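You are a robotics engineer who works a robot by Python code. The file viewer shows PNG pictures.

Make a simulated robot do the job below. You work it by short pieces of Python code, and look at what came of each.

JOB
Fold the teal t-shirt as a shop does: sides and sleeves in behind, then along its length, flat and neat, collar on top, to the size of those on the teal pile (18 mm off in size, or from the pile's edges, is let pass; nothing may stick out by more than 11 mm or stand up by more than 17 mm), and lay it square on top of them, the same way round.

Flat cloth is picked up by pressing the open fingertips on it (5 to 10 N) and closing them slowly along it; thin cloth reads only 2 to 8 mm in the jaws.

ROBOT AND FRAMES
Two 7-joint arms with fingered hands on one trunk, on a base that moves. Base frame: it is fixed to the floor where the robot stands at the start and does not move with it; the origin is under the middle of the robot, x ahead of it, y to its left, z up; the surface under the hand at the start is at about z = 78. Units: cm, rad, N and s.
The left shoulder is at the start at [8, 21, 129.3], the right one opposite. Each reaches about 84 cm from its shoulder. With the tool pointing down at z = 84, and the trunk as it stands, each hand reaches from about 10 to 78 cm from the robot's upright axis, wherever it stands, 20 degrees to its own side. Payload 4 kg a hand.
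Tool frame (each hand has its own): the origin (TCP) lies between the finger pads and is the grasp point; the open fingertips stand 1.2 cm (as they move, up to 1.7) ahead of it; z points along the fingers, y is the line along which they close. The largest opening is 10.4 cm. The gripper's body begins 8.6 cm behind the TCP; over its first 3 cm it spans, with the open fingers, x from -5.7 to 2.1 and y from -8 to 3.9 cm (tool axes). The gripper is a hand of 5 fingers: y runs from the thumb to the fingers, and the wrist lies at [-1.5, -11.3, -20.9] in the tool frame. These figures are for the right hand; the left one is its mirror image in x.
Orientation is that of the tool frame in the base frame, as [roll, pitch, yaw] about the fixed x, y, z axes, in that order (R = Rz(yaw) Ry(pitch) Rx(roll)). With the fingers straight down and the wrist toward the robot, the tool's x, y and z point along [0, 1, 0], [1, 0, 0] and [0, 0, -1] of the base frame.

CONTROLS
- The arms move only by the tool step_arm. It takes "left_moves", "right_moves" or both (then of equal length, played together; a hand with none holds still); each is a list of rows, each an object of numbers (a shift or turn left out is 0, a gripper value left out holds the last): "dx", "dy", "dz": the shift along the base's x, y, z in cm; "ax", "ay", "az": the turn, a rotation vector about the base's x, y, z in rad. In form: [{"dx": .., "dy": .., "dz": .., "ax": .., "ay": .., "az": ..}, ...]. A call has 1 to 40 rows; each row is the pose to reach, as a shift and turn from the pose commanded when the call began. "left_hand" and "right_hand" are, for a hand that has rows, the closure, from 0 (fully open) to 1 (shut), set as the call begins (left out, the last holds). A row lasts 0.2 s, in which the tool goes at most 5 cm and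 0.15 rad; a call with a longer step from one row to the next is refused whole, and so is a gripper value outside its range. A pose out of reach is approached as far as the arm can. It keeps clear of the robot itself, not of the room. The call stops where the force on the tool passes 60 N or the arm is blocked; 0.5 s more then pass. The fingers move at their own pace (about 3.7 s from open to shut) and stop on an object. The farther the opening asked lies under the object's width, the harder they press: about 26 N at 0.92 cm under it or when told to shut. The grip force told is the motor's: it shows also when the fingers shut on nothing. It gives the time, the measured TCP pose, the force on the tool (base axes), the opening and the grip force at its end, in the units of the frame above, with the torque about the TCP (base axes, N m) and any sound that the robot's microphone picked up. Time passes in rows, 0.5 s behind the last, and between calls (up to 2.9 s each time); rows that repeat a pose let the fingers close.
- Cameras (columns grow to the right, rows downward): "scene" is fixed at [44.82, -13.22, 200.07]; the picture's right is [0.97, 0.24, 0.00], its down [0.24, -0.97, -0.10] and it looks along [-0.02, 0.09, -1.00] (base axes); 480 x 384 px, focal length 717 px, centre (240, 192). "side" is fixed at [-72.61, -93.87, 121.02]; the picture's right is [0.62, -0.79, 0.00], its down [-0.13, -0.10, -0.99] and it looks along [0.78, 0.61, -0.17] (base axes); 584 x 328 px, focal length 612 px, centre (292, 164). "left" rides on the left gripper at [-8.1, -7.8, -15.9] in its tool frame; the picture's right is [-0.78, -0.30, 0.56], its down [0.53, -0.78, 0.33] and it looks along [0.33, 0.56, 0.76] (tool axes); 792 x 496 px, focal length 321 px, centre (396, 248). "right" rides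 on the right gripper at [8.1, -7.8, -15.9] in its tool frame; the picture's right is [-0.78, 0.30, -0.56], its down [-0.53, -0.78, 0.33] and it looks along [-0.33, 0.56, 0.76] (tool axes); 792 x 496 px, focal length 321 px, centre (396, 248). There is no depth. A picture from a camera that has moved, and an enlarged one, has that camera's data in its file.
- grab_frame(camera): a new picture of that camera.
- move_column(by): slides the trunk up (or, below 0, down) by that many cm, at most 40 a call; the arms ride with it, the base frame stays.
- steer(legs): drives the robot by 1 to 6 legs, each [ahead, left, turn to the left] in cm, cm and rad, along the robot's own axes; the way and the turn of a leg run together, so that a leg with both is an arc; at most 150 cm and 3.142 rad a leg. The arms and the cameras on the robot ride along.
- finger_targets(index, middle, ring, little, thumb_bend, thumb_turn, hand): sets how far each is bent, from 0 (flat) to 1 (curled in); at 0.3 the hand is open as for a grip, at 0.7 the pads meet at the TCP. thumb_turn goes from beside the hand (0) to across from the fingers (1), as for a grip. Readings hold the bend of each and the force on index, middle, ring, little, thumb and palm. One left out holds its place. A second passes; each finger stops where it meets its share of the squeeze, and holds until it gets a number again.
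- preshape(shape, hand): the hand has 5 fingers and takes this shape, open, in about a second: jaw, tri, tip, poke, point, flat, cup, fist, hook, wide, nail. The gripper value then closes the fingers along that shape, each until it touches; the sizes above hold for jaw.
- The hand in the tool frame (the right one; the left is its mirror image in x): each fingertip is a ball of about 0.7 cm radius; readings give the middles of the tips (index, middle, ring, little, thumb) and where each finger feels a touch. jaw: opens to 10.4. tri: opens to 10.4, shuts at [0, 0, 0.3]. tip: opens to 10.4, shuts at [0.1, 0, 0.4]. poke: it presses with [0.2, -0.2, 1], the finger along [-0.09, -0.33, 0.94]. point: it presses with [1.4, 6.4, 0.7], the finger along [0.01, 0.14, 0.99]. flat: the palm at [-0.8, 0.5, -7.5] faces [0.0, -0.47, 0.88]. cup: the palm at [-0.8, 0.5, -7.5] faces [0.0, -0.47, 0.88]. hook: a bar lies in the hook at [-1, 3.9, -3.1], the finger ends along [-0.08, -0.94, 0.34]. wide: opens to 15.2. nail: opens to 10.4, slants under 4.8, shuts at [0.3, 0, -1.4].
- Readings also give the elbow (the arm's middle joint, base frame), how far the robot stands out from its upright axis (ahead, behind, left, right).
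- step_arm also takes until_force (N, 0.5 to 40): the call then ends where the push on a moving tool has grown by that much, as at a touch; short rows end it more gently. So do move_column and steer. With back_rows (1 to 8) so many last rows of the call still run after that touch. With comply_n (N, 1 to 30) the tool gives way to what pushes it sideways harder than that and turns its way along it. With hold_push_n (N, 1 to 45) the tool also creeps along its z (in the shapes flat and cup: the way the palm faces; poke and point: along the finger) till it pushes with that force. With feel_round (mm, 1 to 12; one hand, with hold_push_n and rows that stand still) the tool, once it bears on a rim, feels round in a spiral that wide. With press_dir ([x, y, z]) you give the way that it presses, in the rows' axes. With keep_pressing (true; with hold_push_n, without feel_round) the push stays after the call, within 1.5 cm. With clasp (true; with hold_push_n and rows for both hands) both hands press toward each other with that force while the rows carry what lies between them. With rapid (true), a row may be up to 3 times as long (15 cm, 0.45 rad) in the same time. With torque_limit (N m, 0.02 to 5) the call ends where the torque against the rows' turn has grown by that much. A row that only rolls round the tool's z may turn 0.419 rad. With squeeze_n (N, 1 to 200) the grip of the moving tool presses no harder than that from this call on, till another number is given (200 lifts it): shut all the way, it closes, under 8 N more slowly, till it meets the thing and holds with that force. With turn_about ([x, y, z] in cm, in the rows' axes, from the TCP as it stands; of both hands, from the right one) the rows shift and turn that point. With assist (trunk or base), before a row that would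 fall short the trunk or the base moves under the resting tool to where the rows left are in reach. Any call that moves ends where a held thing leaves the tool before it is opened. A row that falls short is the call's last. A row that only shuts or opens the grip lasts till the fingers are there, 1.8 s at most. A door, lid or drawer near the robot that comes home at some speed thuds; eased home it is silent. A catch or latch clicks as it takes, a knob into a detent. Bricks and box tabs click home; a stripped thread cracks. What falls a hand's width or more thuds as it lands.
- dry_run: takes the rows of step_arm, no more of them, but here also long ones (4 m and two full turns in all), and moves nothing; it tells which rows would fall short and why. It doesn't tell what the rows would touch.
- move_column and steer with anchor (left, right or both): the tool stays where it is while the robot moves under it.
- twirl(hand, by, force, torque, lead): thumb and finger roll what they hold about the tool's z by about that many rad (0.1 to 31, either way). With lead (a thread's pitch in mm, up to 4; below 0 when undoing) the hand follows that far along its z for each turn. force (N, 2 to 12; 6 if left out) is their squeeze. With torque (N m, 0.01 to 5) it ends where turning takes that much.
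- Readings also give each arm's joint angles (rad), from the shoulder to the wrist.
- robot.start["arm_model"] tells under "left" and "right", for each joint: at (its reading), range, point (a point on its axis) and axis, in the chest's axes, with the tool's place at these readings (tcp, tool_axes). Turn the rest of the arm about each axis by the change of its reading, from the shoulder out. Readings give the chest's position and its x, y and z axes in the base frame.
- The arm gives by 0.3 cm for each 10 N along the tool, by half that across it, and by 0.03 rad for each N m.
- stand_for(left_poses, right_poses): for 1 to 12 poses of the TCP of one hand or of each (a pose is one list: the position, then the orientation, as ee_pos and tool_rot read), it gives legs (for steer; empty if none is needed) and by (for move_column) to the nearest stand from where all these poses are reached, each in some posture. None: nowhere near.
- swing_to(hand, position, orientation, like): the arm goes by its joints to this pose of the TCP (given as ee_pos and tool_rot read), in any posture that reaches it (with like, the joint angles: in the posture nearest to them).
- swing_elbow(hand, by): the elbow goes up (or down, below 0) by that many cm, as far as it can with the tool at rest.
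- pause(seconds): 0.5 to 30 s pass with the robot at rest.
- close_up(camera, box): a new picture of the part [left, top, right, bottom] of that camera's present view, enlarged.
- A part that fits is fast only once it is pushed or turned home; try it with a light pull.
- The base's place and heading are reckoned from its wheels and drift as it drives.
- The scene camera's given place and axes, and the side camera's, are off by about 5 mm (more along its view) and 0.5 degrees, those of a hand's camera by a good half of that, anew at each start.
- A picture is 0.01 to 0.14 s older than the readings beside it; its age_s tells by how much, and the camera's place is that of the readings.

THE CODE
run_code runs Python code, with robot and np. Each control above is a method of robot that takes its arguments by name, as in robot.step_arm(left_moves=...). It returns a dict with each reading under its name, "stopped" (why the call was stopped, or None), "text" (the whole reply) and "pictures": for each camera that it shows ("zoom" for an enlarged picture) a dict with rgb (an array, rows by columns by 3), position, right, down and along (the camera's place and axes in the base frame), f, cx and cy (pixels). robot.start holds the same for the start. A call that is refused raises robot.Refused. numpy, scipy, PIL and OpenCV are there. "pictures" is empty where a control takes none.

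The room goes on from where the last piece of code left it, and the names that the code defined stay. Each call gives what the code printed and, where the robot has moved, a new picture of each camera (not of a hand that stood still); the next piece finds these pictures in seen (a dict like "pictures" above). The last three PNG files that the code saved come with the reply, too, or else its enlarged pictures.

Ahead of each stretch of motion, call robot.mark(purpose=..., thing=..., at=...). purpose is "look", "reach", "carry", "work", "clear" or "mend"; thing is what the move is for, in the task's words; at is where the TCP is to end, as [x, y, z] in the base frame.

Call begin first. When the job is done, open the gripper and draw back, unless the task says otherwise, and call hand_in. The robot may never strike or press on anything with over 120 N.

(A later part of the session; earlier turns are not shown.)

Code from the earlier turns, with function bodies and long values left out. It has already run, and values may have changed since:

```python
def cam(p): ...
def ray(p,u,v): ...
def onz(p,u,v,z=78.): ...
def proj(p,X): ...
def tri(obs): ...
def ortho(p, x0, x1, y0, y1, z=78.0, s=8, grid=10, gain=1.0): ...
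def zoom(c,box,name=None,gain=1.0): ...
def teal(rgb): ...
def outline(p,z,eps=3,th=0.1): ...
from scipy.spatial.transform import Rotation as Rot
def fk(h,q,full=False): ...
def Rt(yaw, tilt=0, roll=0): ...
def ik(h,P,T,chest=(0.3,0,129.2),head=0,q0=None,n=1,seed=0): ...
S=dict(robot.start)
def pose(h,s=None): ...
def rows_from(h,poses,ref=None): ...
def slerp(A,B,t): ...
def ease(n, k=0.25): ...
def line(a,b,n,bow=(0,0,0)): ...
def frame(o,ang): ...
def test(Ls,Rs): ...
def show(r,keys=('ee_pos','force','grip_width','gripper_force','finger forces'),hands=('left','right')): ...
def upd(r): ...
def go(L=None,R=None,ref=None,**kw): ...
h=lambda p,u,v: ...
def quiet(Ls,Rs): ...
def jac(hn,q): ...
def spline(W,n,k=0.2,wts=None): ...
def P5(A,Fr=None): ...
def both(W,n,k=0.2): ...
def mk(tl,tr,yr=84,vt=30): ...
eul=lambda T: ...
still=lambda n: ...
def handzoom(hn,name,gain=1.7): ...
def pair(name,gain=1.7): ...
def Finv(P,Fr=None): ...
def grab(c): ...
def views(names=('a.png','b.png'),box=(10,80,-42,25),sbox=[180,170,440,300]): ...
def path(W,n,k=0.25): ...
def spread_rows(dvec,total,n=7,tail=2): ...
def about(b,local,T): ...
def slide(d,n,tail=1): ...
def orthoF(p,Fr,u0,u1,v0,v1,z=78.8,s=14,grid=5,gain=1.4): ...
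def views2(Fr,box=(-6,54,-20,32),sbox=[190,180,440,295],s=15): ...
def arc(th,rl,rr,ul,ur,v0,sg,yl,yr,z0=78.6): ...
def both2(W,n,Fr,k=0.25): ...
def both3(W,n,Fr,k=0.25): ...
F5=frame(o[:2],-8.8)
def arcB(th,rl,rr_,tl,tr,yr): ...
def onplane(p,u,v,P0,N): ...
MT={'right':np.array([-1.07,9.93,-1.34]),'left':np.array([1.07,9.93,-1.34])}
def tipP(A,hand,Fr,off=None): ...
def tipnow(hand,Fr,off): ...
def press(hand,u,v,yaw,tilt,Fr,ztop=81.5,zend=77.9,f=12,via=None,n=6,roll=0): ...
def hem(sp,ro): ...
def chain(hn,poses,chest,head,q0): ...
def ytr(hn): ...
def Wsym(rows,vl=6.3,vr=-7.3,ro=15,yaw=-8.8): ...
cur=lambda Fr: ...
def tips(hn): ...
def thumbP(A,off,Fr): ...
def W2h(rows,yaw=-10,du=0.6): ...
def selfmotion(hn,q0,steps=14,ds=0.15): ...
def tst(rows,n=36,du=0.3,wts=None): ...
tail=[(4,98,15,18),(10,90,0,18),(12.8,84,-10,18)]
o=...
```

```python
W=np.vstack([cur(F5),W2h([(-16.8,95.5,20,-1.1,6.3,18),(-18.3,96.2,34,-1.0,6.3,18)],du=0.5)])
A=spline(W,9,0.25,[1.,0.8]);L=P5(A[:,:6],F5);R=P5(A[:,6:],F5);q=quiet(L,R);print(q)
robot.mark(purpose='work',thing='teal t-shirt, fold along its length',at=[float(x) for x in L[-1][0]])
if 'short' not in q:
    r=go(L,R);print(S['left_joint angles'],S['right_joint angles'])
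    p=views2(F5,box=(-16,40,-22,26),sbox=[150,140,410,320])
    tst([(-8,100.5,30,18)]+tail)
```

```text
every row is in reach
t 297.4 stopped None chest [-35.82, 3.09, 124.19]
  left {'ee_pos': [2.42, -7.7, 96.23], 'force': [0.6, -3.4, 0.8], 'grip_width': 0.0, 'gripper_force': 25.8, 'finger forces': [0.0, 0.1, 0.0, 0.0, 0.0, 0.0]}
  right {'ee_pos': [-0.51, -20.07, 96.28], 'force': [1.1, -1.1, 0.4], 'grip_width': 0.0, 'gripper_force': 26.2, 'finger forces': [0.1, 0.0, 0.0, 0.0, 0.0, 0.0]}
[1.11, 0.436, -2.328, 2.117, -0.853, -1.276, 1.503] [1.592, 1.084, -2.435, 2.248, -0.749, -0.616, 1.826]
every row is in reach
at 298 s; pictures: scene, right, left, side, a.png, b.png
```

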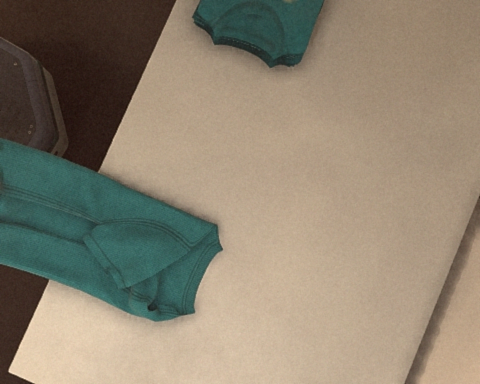

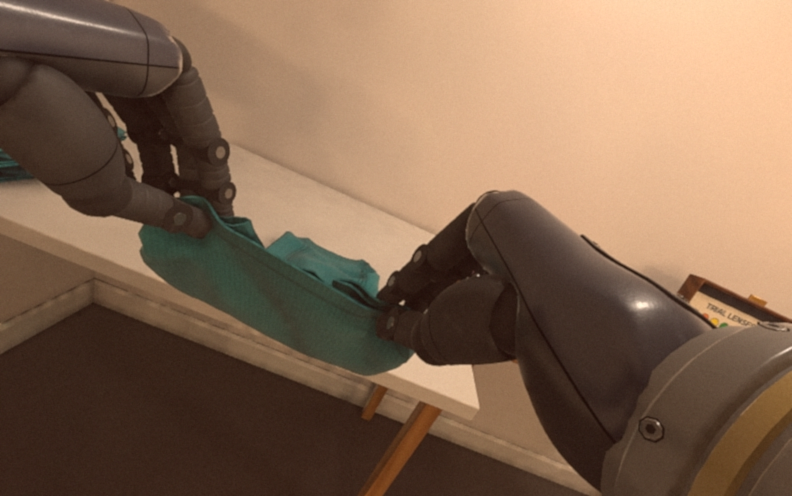

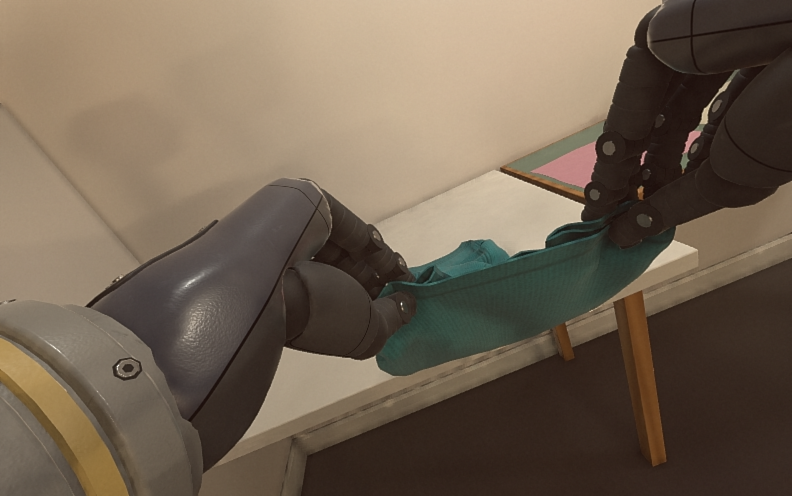

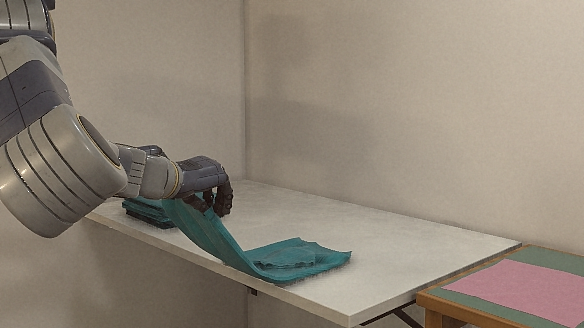

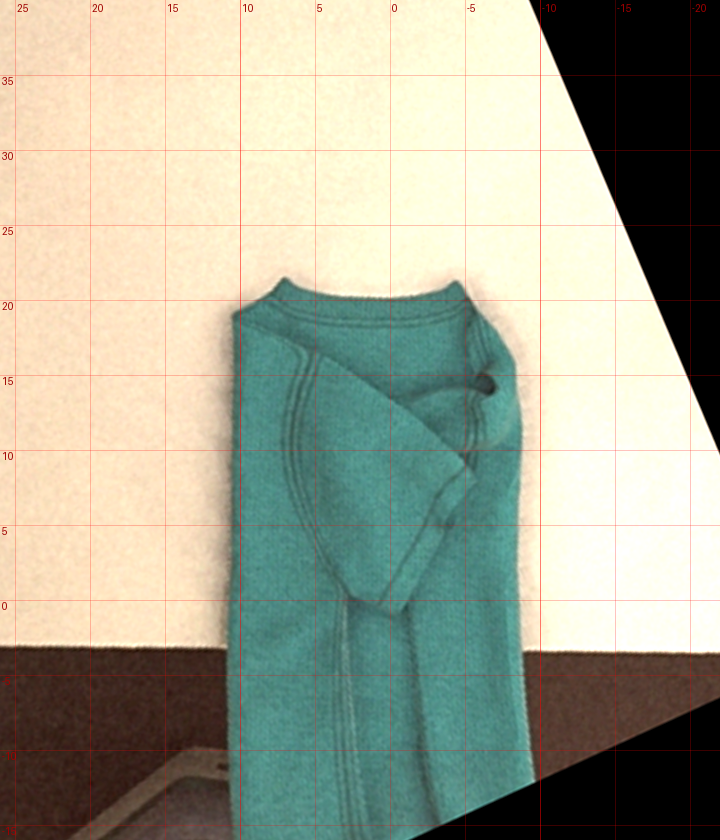

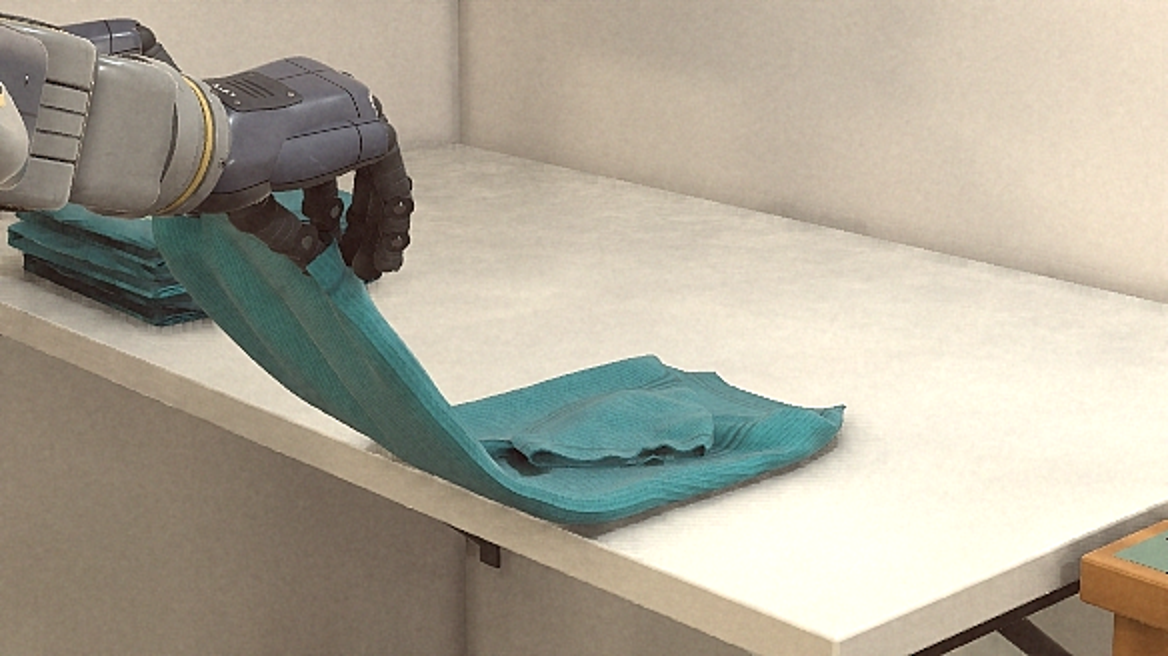

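```python
rows=[(-17.6,99,32,-0.9,6.3,18),(-8,102,27,-0.6,6.3,18),(3,97.5,14,-0.4,6.3,18),(9,90.5,0,-0.3,6.3,18),(11.3,86,-9,-0.3,6.3,18)]
W=np.vstack([cur(F5),W2h(rows,du=0.35)])
w=np.linalg.norm(np.diff(W[:,:3],axis=0),axis=1)+0.1*np.abs(np.diff(W[:,4]))
A=spline(W,26,0.2,w);L=P5(A[:,:6],F5);R=P5(A[:,6:],F5);q=quiet(L,R);print(q)
robot.mark(purpose='work',thing='teal t-shirt, fold along its length',at=[float(x) for x in L[-1][0]])
if 'short' not in q:
    r=go(L,R);print(S['left_joint angles'],S['right_joint angles'])
    p=views2(F5,box=(-14,30,-20,22),sbox=[190,180,400,310],s=20);pair('c.png')
```

```text
every row is in reach
t 303.7 stopped None chest [-35.52, 3.04, 124.3]
  left {'ee_pos': [31.63, -11.59, 85.97], 'force': [-1.0, -1.2, 2.0], 'grip_width': 0.0, 'gripper_force': 25.5, 'finger forces': [0.0, 0.0, 0.0, 0.1, 0.1, 0.1]}
  right {'ee_pos': [29.05, -23.89, 85.88], 'force': [2.3, 0.3, 0.2], 'grip_width': 0.0, 'gripper_force': 26.3, 'finger forces': [0.0, 0.1, 0.0, 0.0, 0.0, 0.0]}
[0.094, 1.028, -0.909, 0.679, 0.709, -0.925, 0.672] [0.173, 1.344, -1.922, 0.504, 1.984, -0.663, 0.223]
at 307 s; pictures: scene, right, left, side, a.png, b.png, c.png
```

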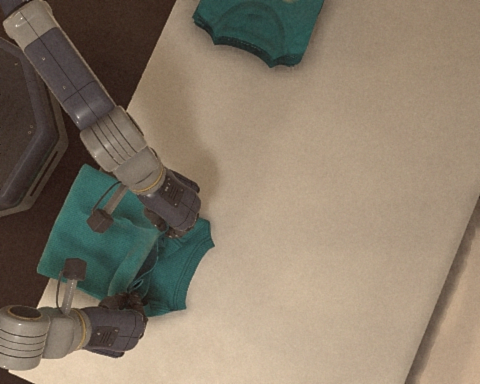

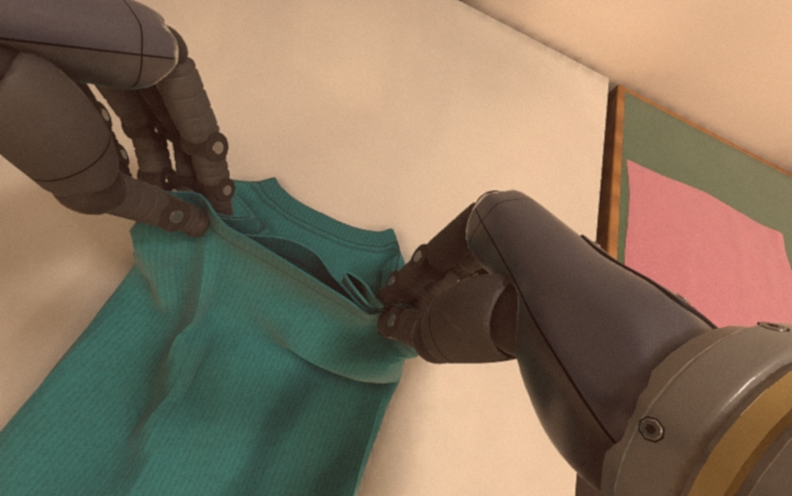

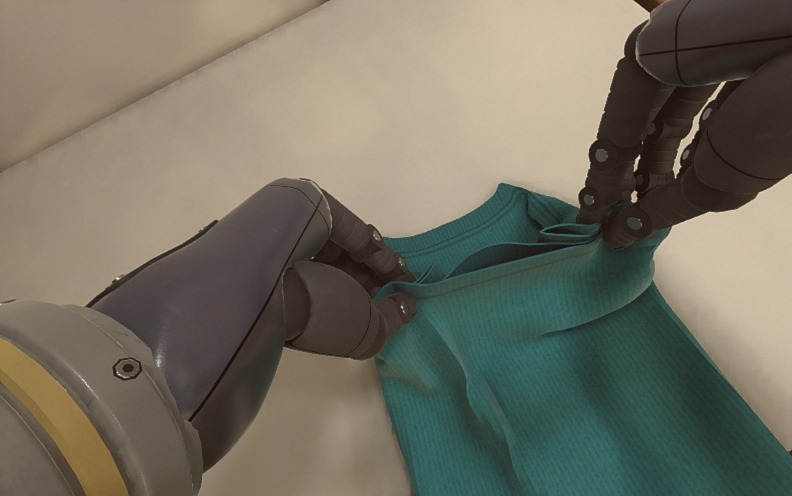

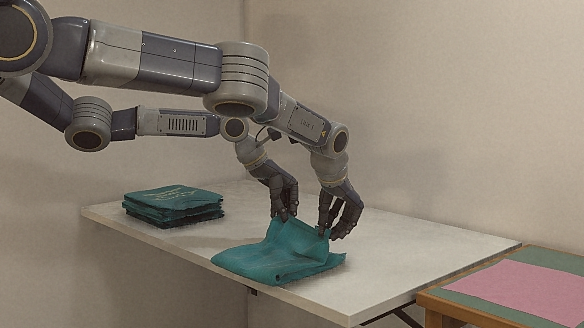

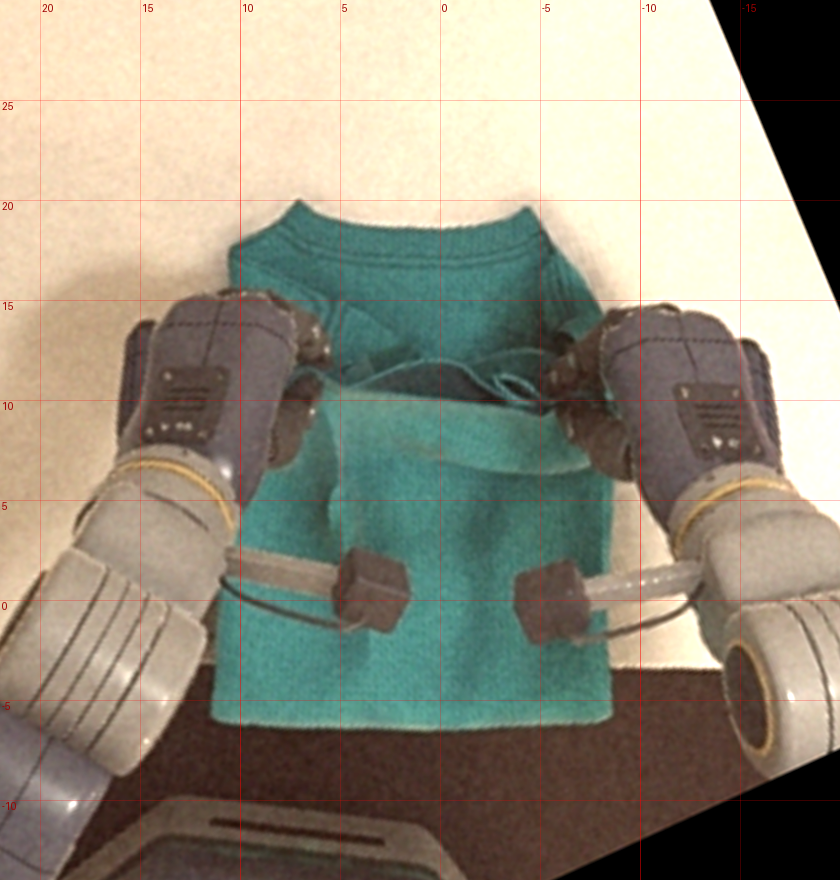

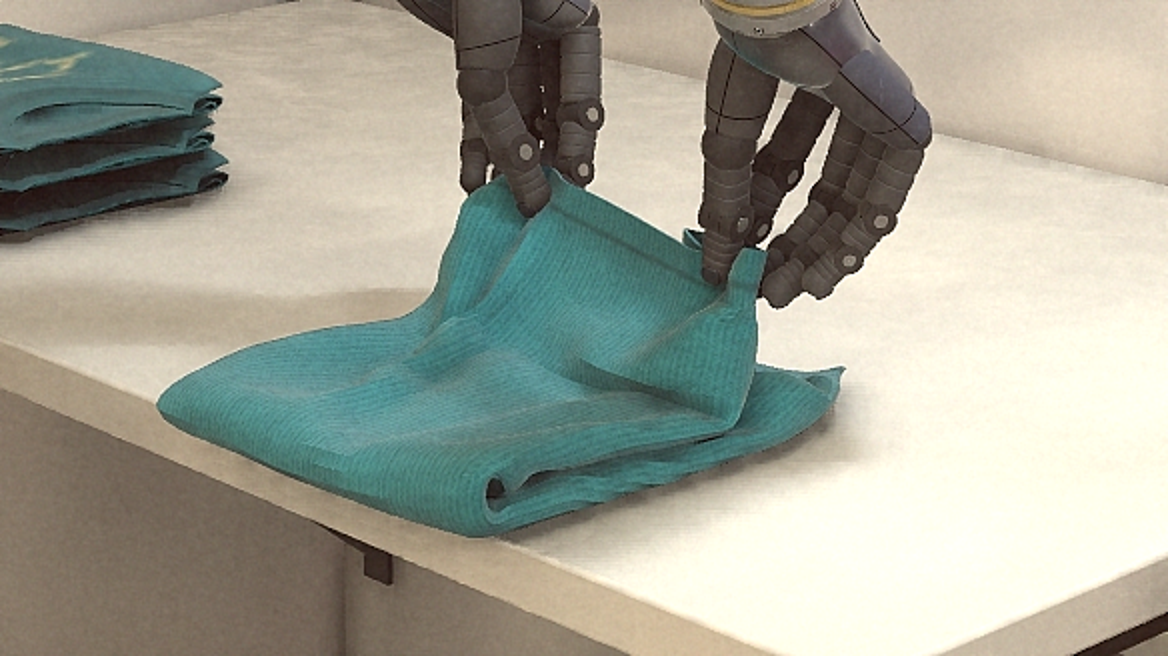

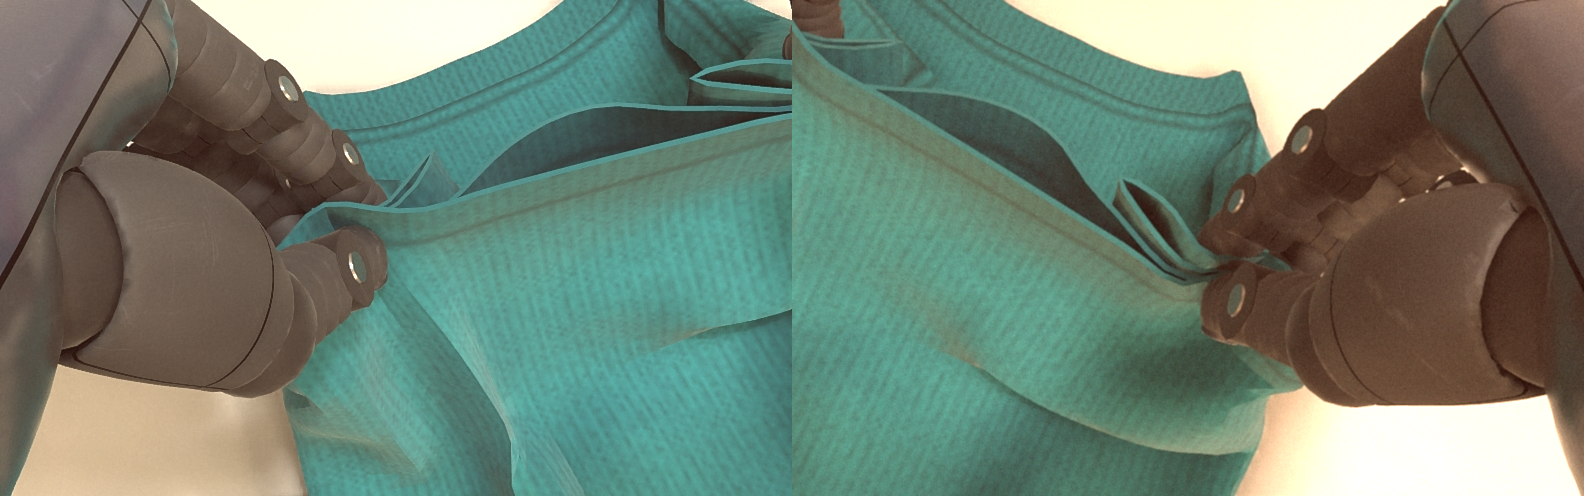

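```python
robot.mark(purpose='work',thing='teal t-shirt, fold along its length',at=[float(x) for x in F5(14.8,6.3,83)])
r=upd(robot.steer(legs=[[4.5,0.5,0]],anchor='both'));show(r);print(S['robot x, y, heading'],np.round(cur(F5),1))
W=np.vstack([cur(F5),W2h([(12.2,88,-10,0.1,6.1,18),(13.3,88.3,-14,0.45,5.85,18)],du=0.55)])
L,R=both3(W,7,F5);q=quiet(L,R);print(q)
if 'short' not in q:
    r=go(L,R)
p=views2(F5,box=(-14,30,-20,22),sbox=[190,180,400,310],s=20)
```

```text
t 309.8 stopped None chest [-30.93, 2.32, 124.23]
  left {'ee_pos': [31.78, -11.57, 85.97], 'force': [1.5, -1.1, 2.3], 'grip_width': 0.0, 'gripper_force': 26.0, 'finger forces': [0.0, 0.0, 0.1, 0.1, 0.1, 0.0]}
  right {'ee_pos': [29.19, -23.9, 85.92], 'force': [0.1, 1.1, 0.3], 'grip_width': 0.0, 'gripper_force': 26.1, 'finger forces': [0.0, 0.0, 0.0, 0.0, 0.1, 0.1]}
[-31.41, 2.39, -0.278] [ 11.8   6.   86.   -9.8  -8.8 -18.2  11.1  -6.6  85.9  -9.8  -9.1  17.9]
every row is in reach
t 312.7 stopped None chest [-30.93, 2.34, 124.23]
  left {'ee_pos': [33.82, -11.61, 88.35], 'force': [-0.9, -1.4, 0.1], 'grip_width': 0.0, 'gripper_force': 26.3, 'finger forces': [0.0, 0.1, 0.1, 0.1, 0.1, 0.0]}
  right {'ee_pos': [30.96, -22.96, 88.25], 'force': [0.7, 0.2, -0.5], 'grip_width': 0.0, 'gripper_force': 26.2, 'finger forces': [0.0, 0.0, 0.0, 0.1, 0.1, 0.0]}
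at 313 s; pictures: scene, right, left, side, a.png, b.png
```

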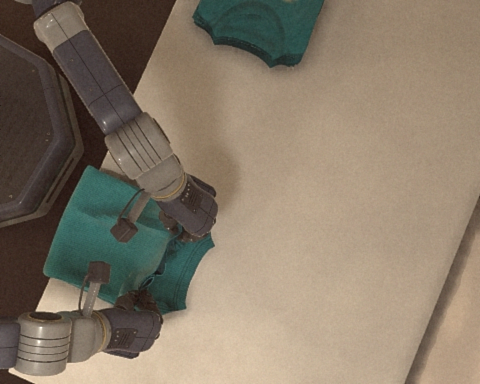

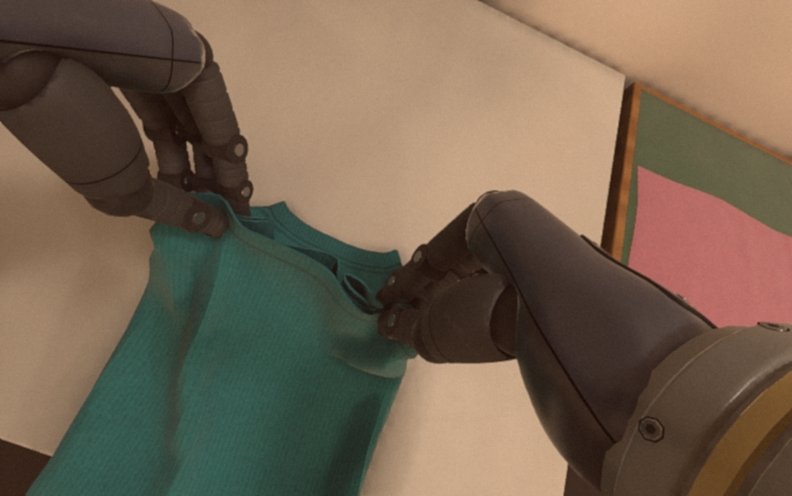

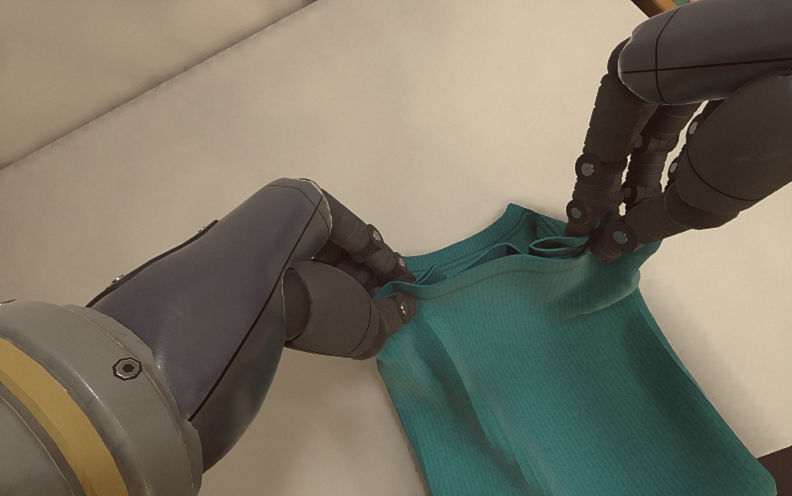

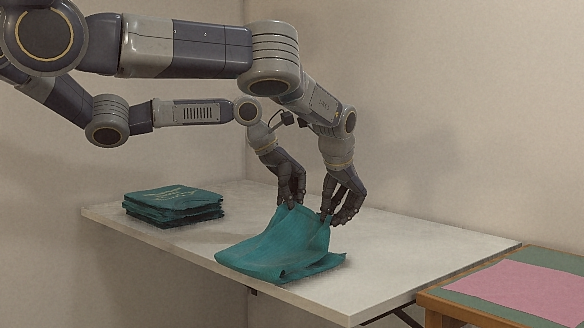

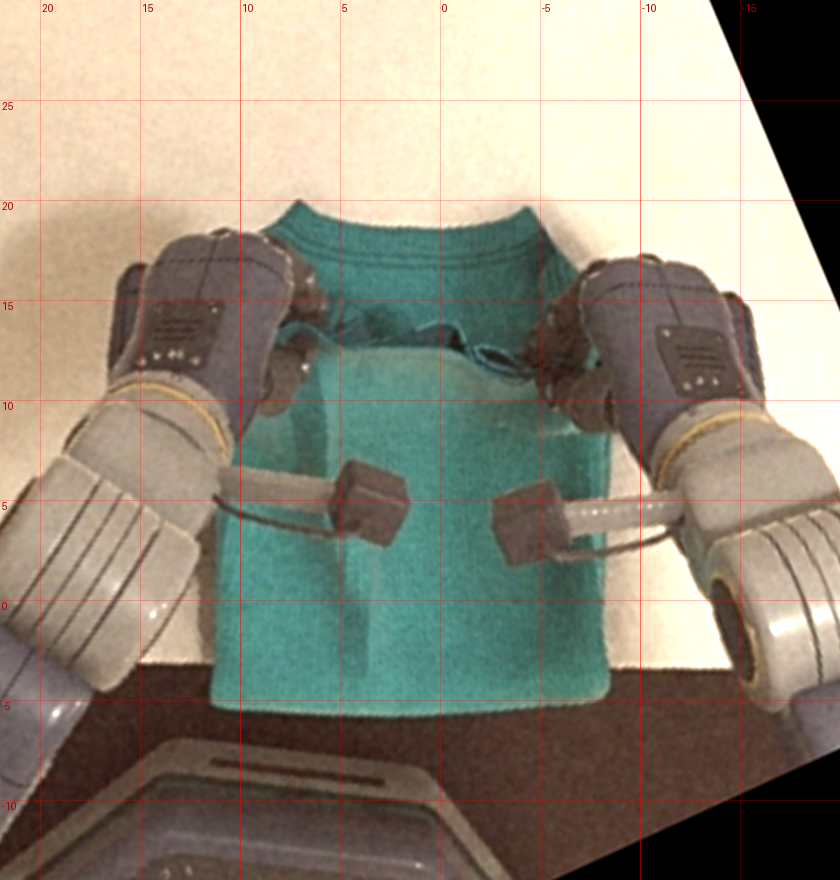

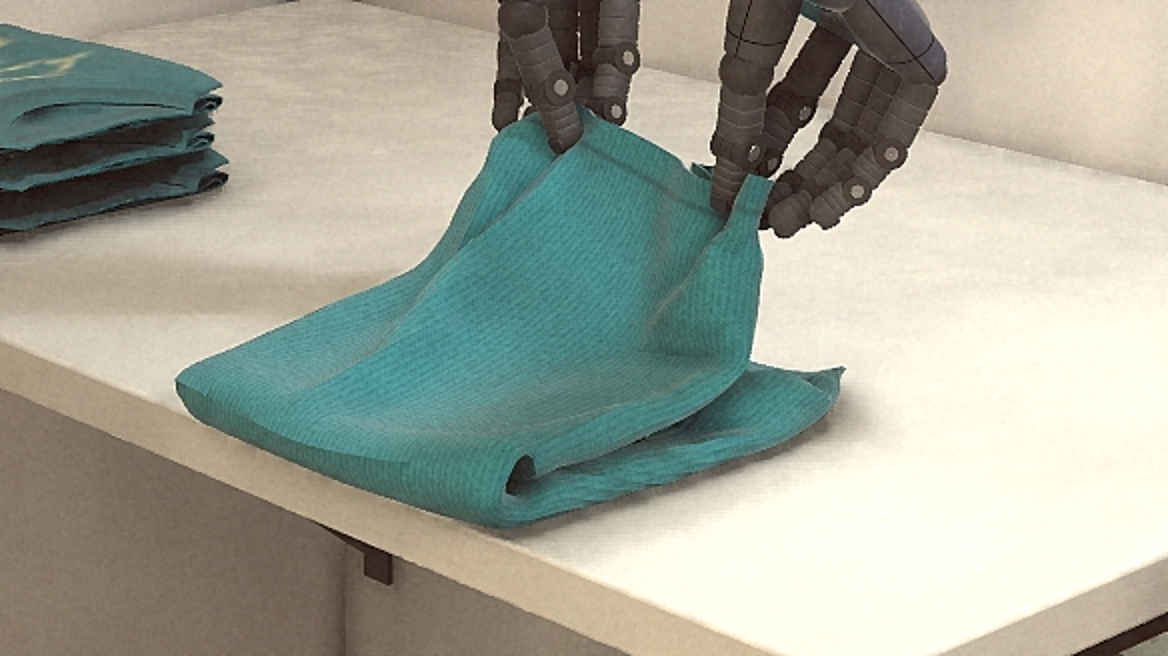

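```python
W=np.vstack([cur(F5),W2h([(14.2,85.6,-20,0.15,5.85,18),(14.7,82.8,-25,0.1,5.85,18)],du=0.6)])
L,R=both3(W,8,F5);q=quiet(L,R);print(q)
if 'short' in q:
    W=np.vstack([cur(F5),W2h([(14.2,85.6,-15,0.15,5.85,18),(14.6,82.8,-16,0.1,5.85,18)],du=0.6)])
    L,R=both3(W,8,F5);q=quiet(L,R);print(q)
if 'short' not in q:
    r=go(L,R)
p=views2(F5,box=(-14,30,-20,22),sbox=[190,180,400,310],s=20);pair('c.png')
```

```text
left hand would fall short: row 7, 8 (row 7: joint 4 at its end (1 is at the shoulder); short by 0.5 cm and 0.017 rad; the last pose is in reach with the trunk moved by -5.0 cm; with assist the robot looks for a place from which the rows are in reach) | right hand would fall short: row 6, 7, 8 (row 6: joint 4 at its end (1 is at the shoulder); short by 0.8 cm and 0.017 rad; the last pose is in reach with the trunk moved by -10.0 cm; with assist the robot looks for a place from which the rows are in reach)
every row is in reach
t 315.4 stopped None chest [-30.92, 2.34, 124.23]
  left {'ee_pos': [35.1, -12.14, 82.74], 'force': [-1.3, 0.0, 0.6], 'grip_width': 0.0, 'gripper_force': 26.1, 'finger forces': [0.0, 0.0, 0.1, 0.1, 0.0, 0.0]}
  right {'ee_pos': [32.13, -23.46, 82.92], 'force': [1.6, 0.9, 1.0], 'grip_width': 0.0, 'gripper_force': 25.8, 'finger forces': [0.0, 0.0, 0.1, 0.0, 0.0, 0.0]}
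at 316 s; pictures: scene, right, left, side, a.png, b.png, c.png
```

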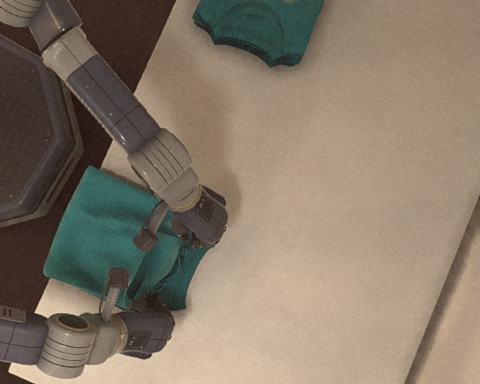

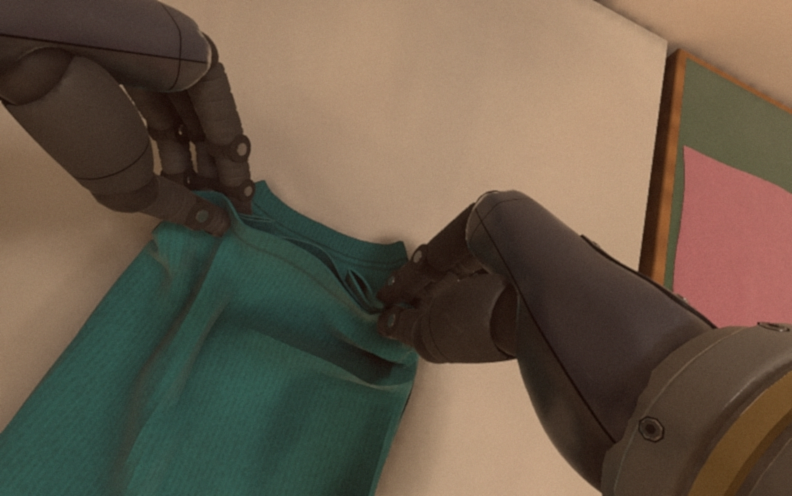

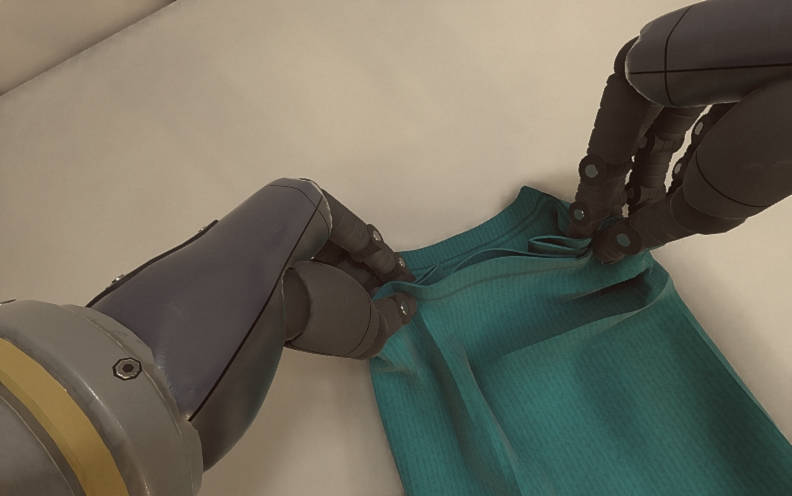

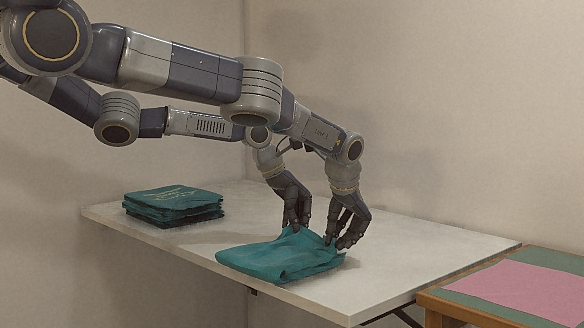

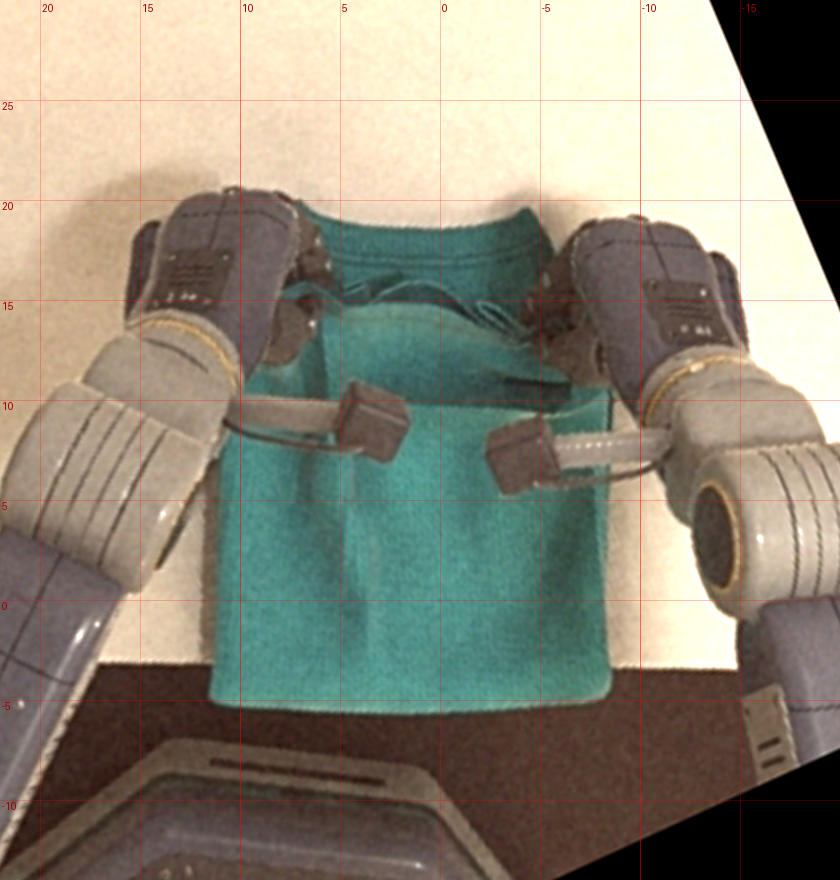

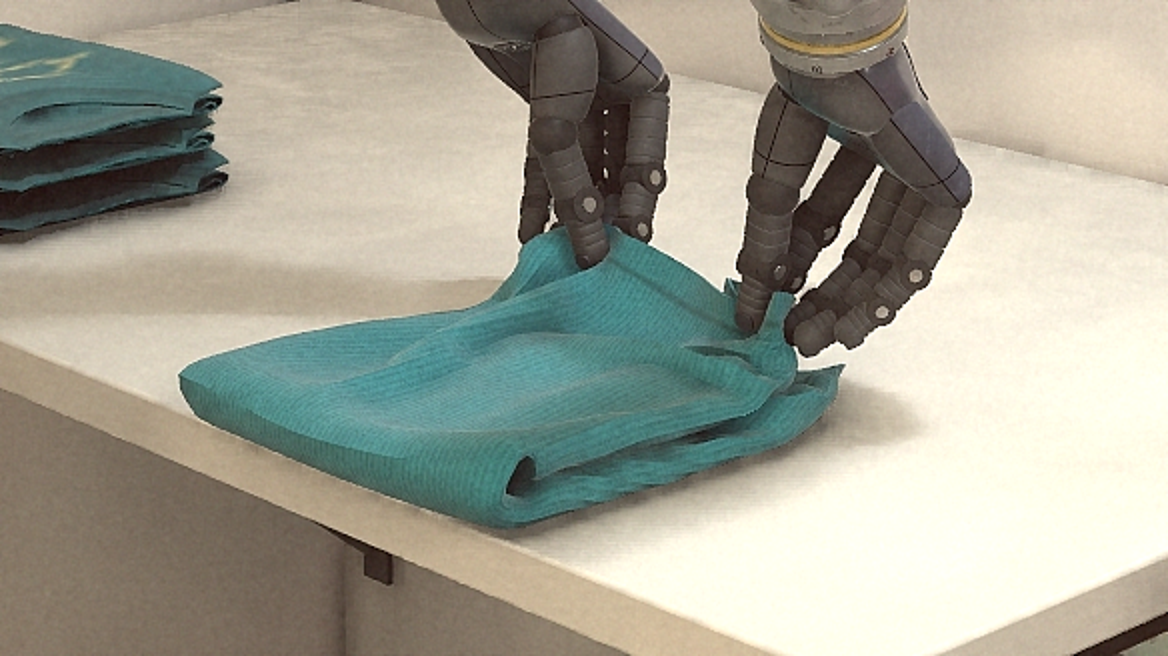

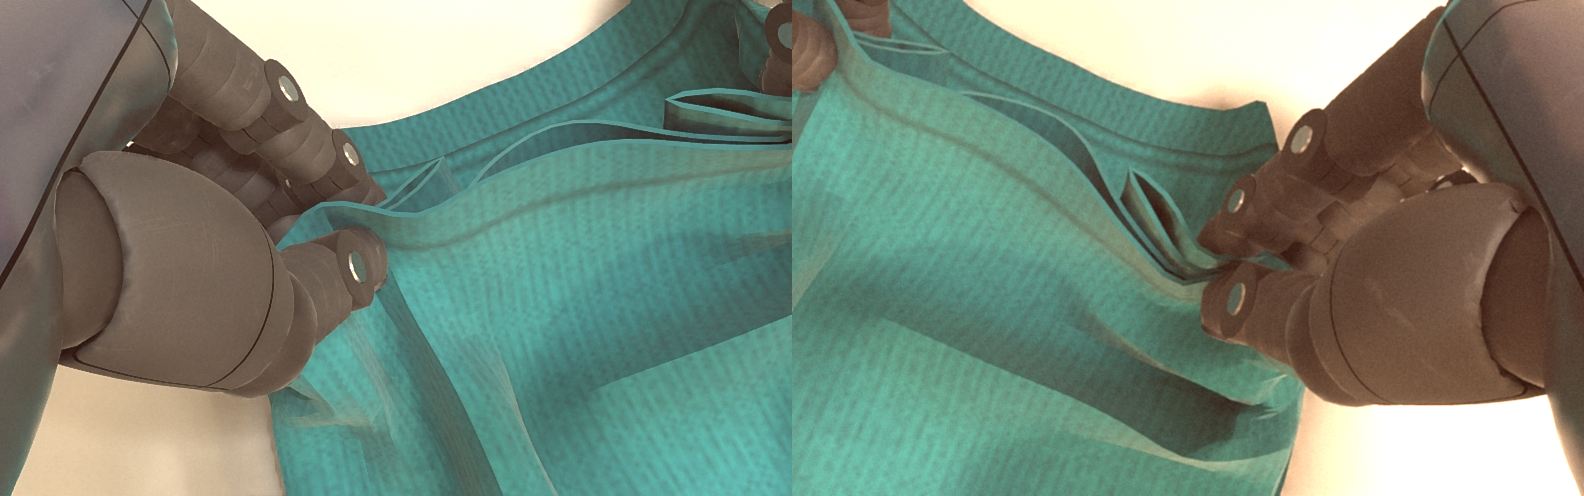

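```python
c0=np.array(cur(F5));print(np.round(c0,1))
W=np.array([c0,[15.6,5.9,82.6,-10,-13,-18,15.3,-5.8,82.6,-10,-10,18]])
L,R=both3(W,4,F5)
W2=np.array([W[-1],[16.3,6.0,83.0,-10,-8,-18,16.0,-5.9,83.0,-10,-6,18],[17.6,6.5,84.8,-10,0,-18,17.3,-6.4,84.8,-10,0,18],[17,8.5,88.5,-10,8,-16,17,-8,88.5,-10,8,16]])
A=np.vstack([W2[:1],W2[:1],spline(W2,9,0.25)]);L2=P5(A[:,:6],F5);R2=P5(A[:,6:],F5)
q=quiet(L+L2,R+R2);print(q)
if 'short' not in q:
    r=go(L,R)
    robot.mark(purpose='clear',thing='teal t-shirt, hem',at=[float(x) for x in L2[-1][0]])
    r=go(L2,R2,left_hand=0.72,right_hand=0.72)
p=views2(F5,box=(-14,30,-20,22),sbox=[190,180,400,310],s=20);pair('c.png')
```

```text
[ 15.2   6.   82.7  -9.8 -16.3 -18.3  14.   -5.7  82.9  -9.9 -15.7  17.6]
every row is in reach
t 316.9 stopped None chest [-30.93, 2.34, 124.19]
  left {'ee_pos': [35.46, -12.2, 82.69], 'force': [-1.7, -0.2, 1.0], 'grip_width': 0.0, 'gripper_force': 25.9, 'finger forces': [0.1, 0.0, 0.0, 0.0, 0.0, 0.0]}
  right {'ee_pos': [33.41, -23.74, 82.52], 'force': [2.5, 0.3, 0.6], 'grip_width': 0.0, 'gripper_force': 26.1, 'finger forces': [0.0, 0.1, 0.1, 0.1, 0.0, 0.0]}
t 319.9 stopped None chest [-30.95, 2.35, 124.3]
  left {'ee_pos': [37.27, -9.9, 88.48], 'force': [0.6, 0.2, 0.0], 'grip_width': 3.04, 'gripper_force': 0.1, 'finger forces': [0.1, 0.1, 0.0, 0.0, 0.1, 0.0]}
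  right {'ee_pos': [34.78, -26.28, 88.57], 'force': [0.1, 0.9, -0.5], 'grip_width': 2.99, 'gripper_force': 0.1, 'finger forces': [0.1, 0.0, 0.0, 0.1, 0.1, 0.0]}
at 320 s; pictures: scene, right, left, side, a.png, b.png, c.png
```

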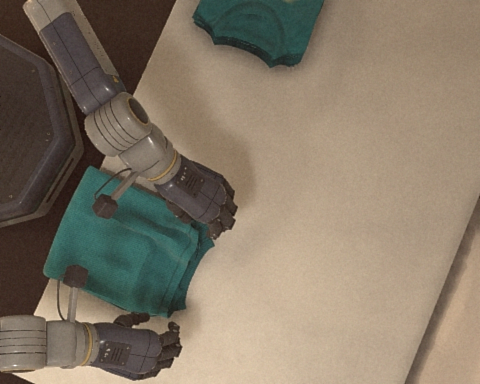

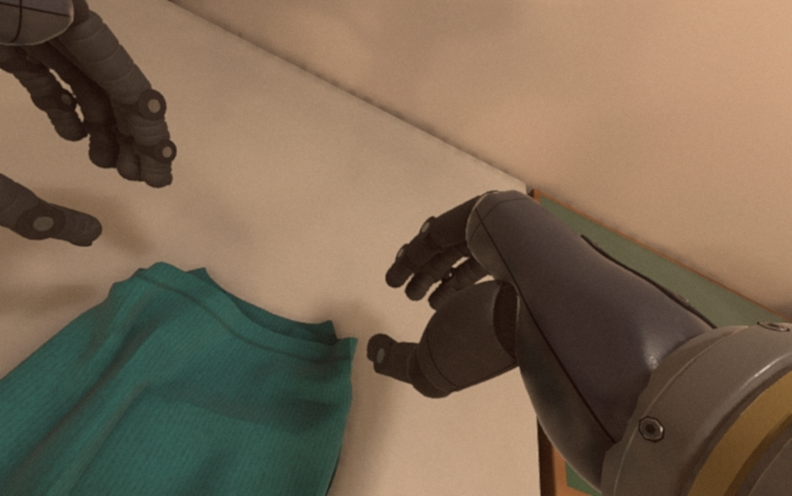

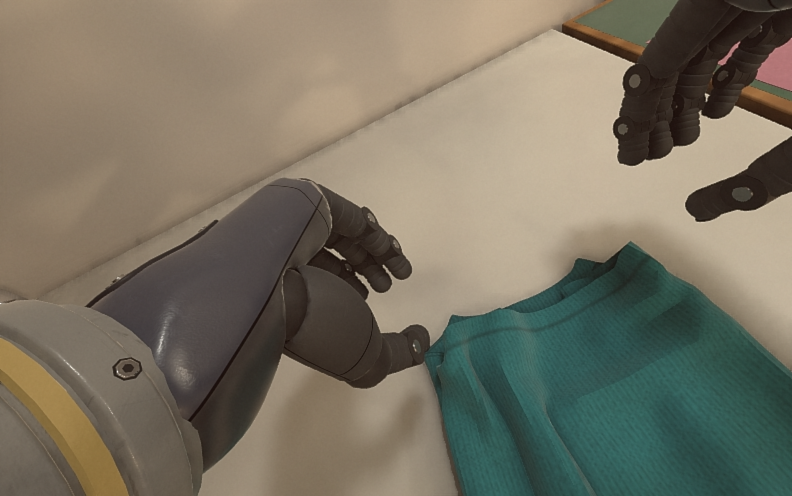

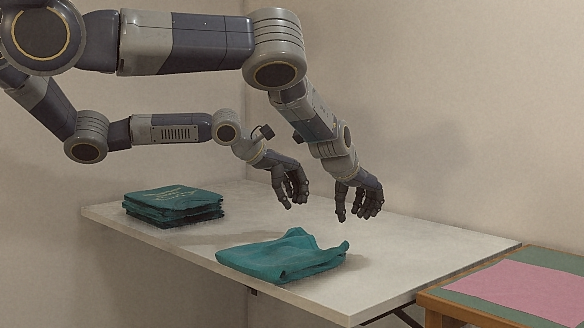

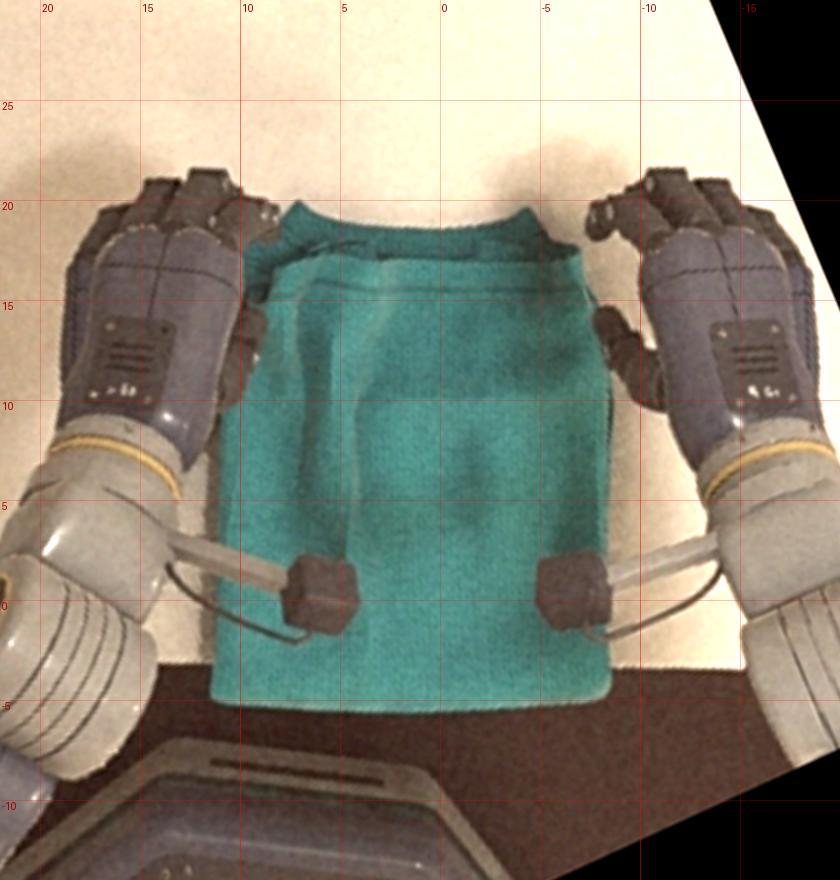

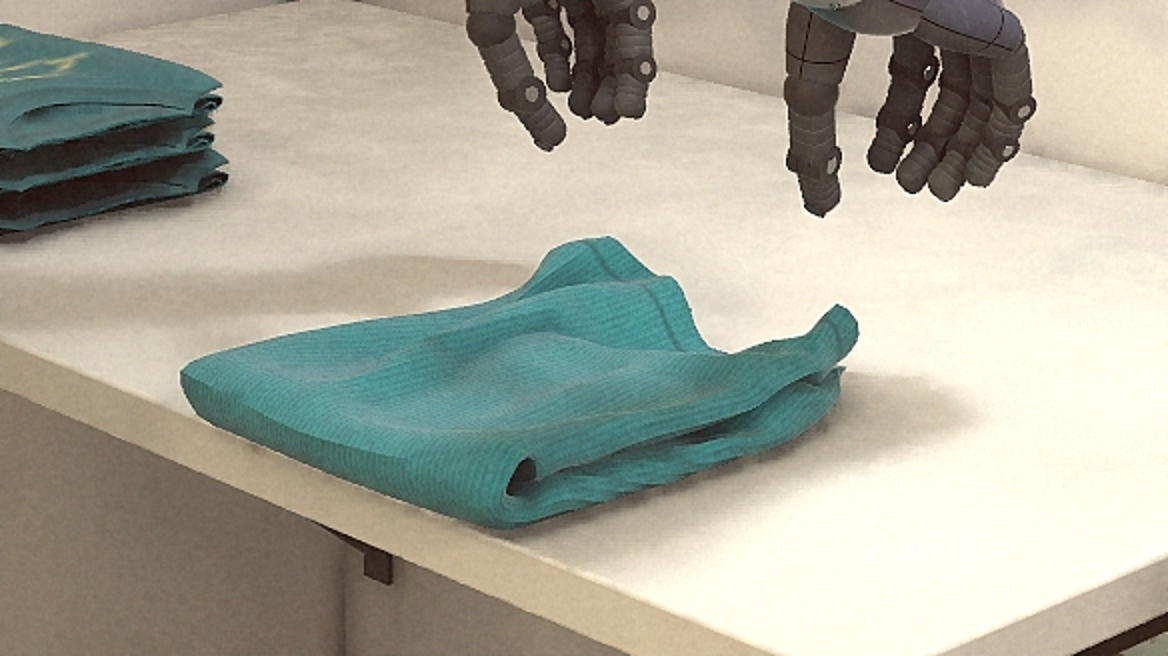

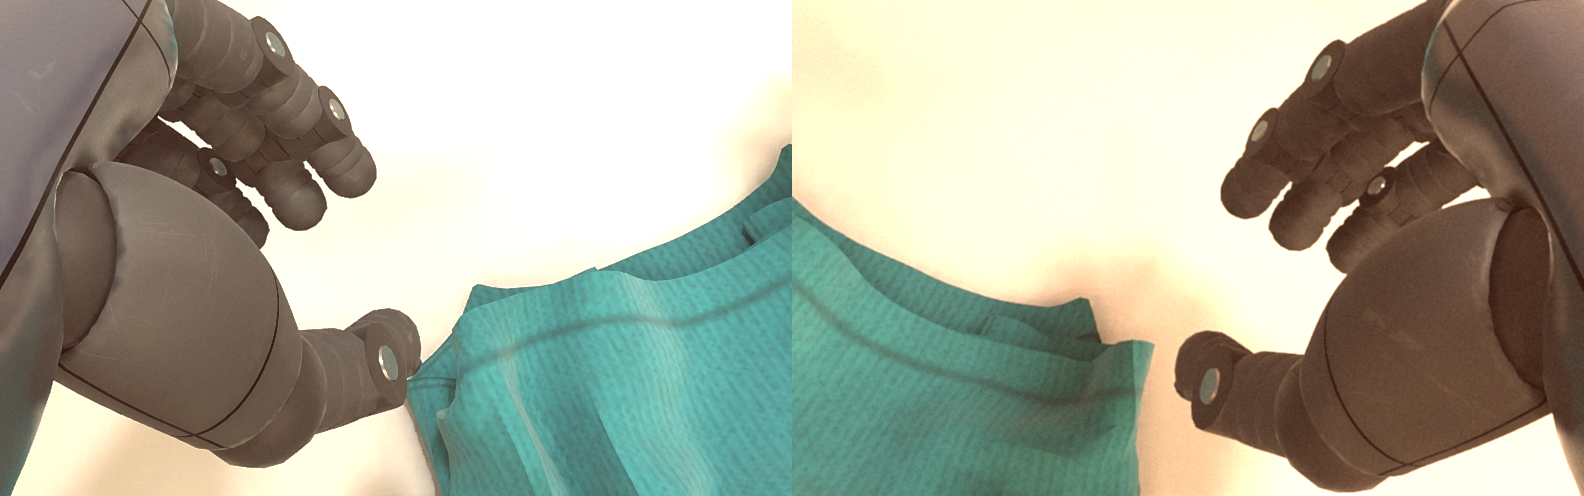

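```python
def tipboth(rows,Fr,vc=0.45,sp=22,tilt=25,ro=4,yaw=-8.8):
    L=tipP([[u,vc+hf,z,yaw-sp,tilt,-ro] for u,hf,z in rows],'left',Fr);R=tipP([[u,vc-hf,z,yaw+sp,tilt,ro] for u,hf,z in rows],'right',Fr);return L,R
def tipcur(Fr): return [*tipnow('left',Fr,MT['left']),*ytr('left'),*tipnow('right',Fr,MT['right']),*ytr('right')]
def tipmove(W,n,Fr,k=0.25,wts=None):
    W=np.array(W,float);w=wts if wts is not None else np.maximum(np.linalg.norm(np.diff(W[:,:3],axis=0),axis=1),np.linalg.norm(np.diff(W[:,6:9],axis=0),axis=1))
    A=spline(W,n,k,w);return tipP(A[:,:6],'left',Fr),tipP(A[:,6:],'right',Fr)
def trow(u,hf,z,vc=0.45,sp=22,tilt=25,ro=4,yaw=-8.8): return [u,vc+hf,z,yaw-sp,tilt,-ro,u,vc-hf,z,yaw+sp,tilt,ro]
print(np.round(tipcur(F5),1))
W=[tipcur(F5),trow(19,6,87),trow(17.3,4.9,84),trow(17.3,4.9,78.6),trow(16,4.9,84),trow(9,5.5,84),trow(9,5.5,78.6),trow(8,5.5,84),trow(1.5,5.5,84),trow(1.5,5.5,78.6)]
L,R=tipmove(W,38,F5,0.05);print(quiet(L,R))
```

```text
[ 27.3  10.   90.7 -10.1   8.  -16.2  27.3  -9.9  90.8  -9.7   8.   16.1]
every row is in reach
at 320 s; pictures: scene, side
```

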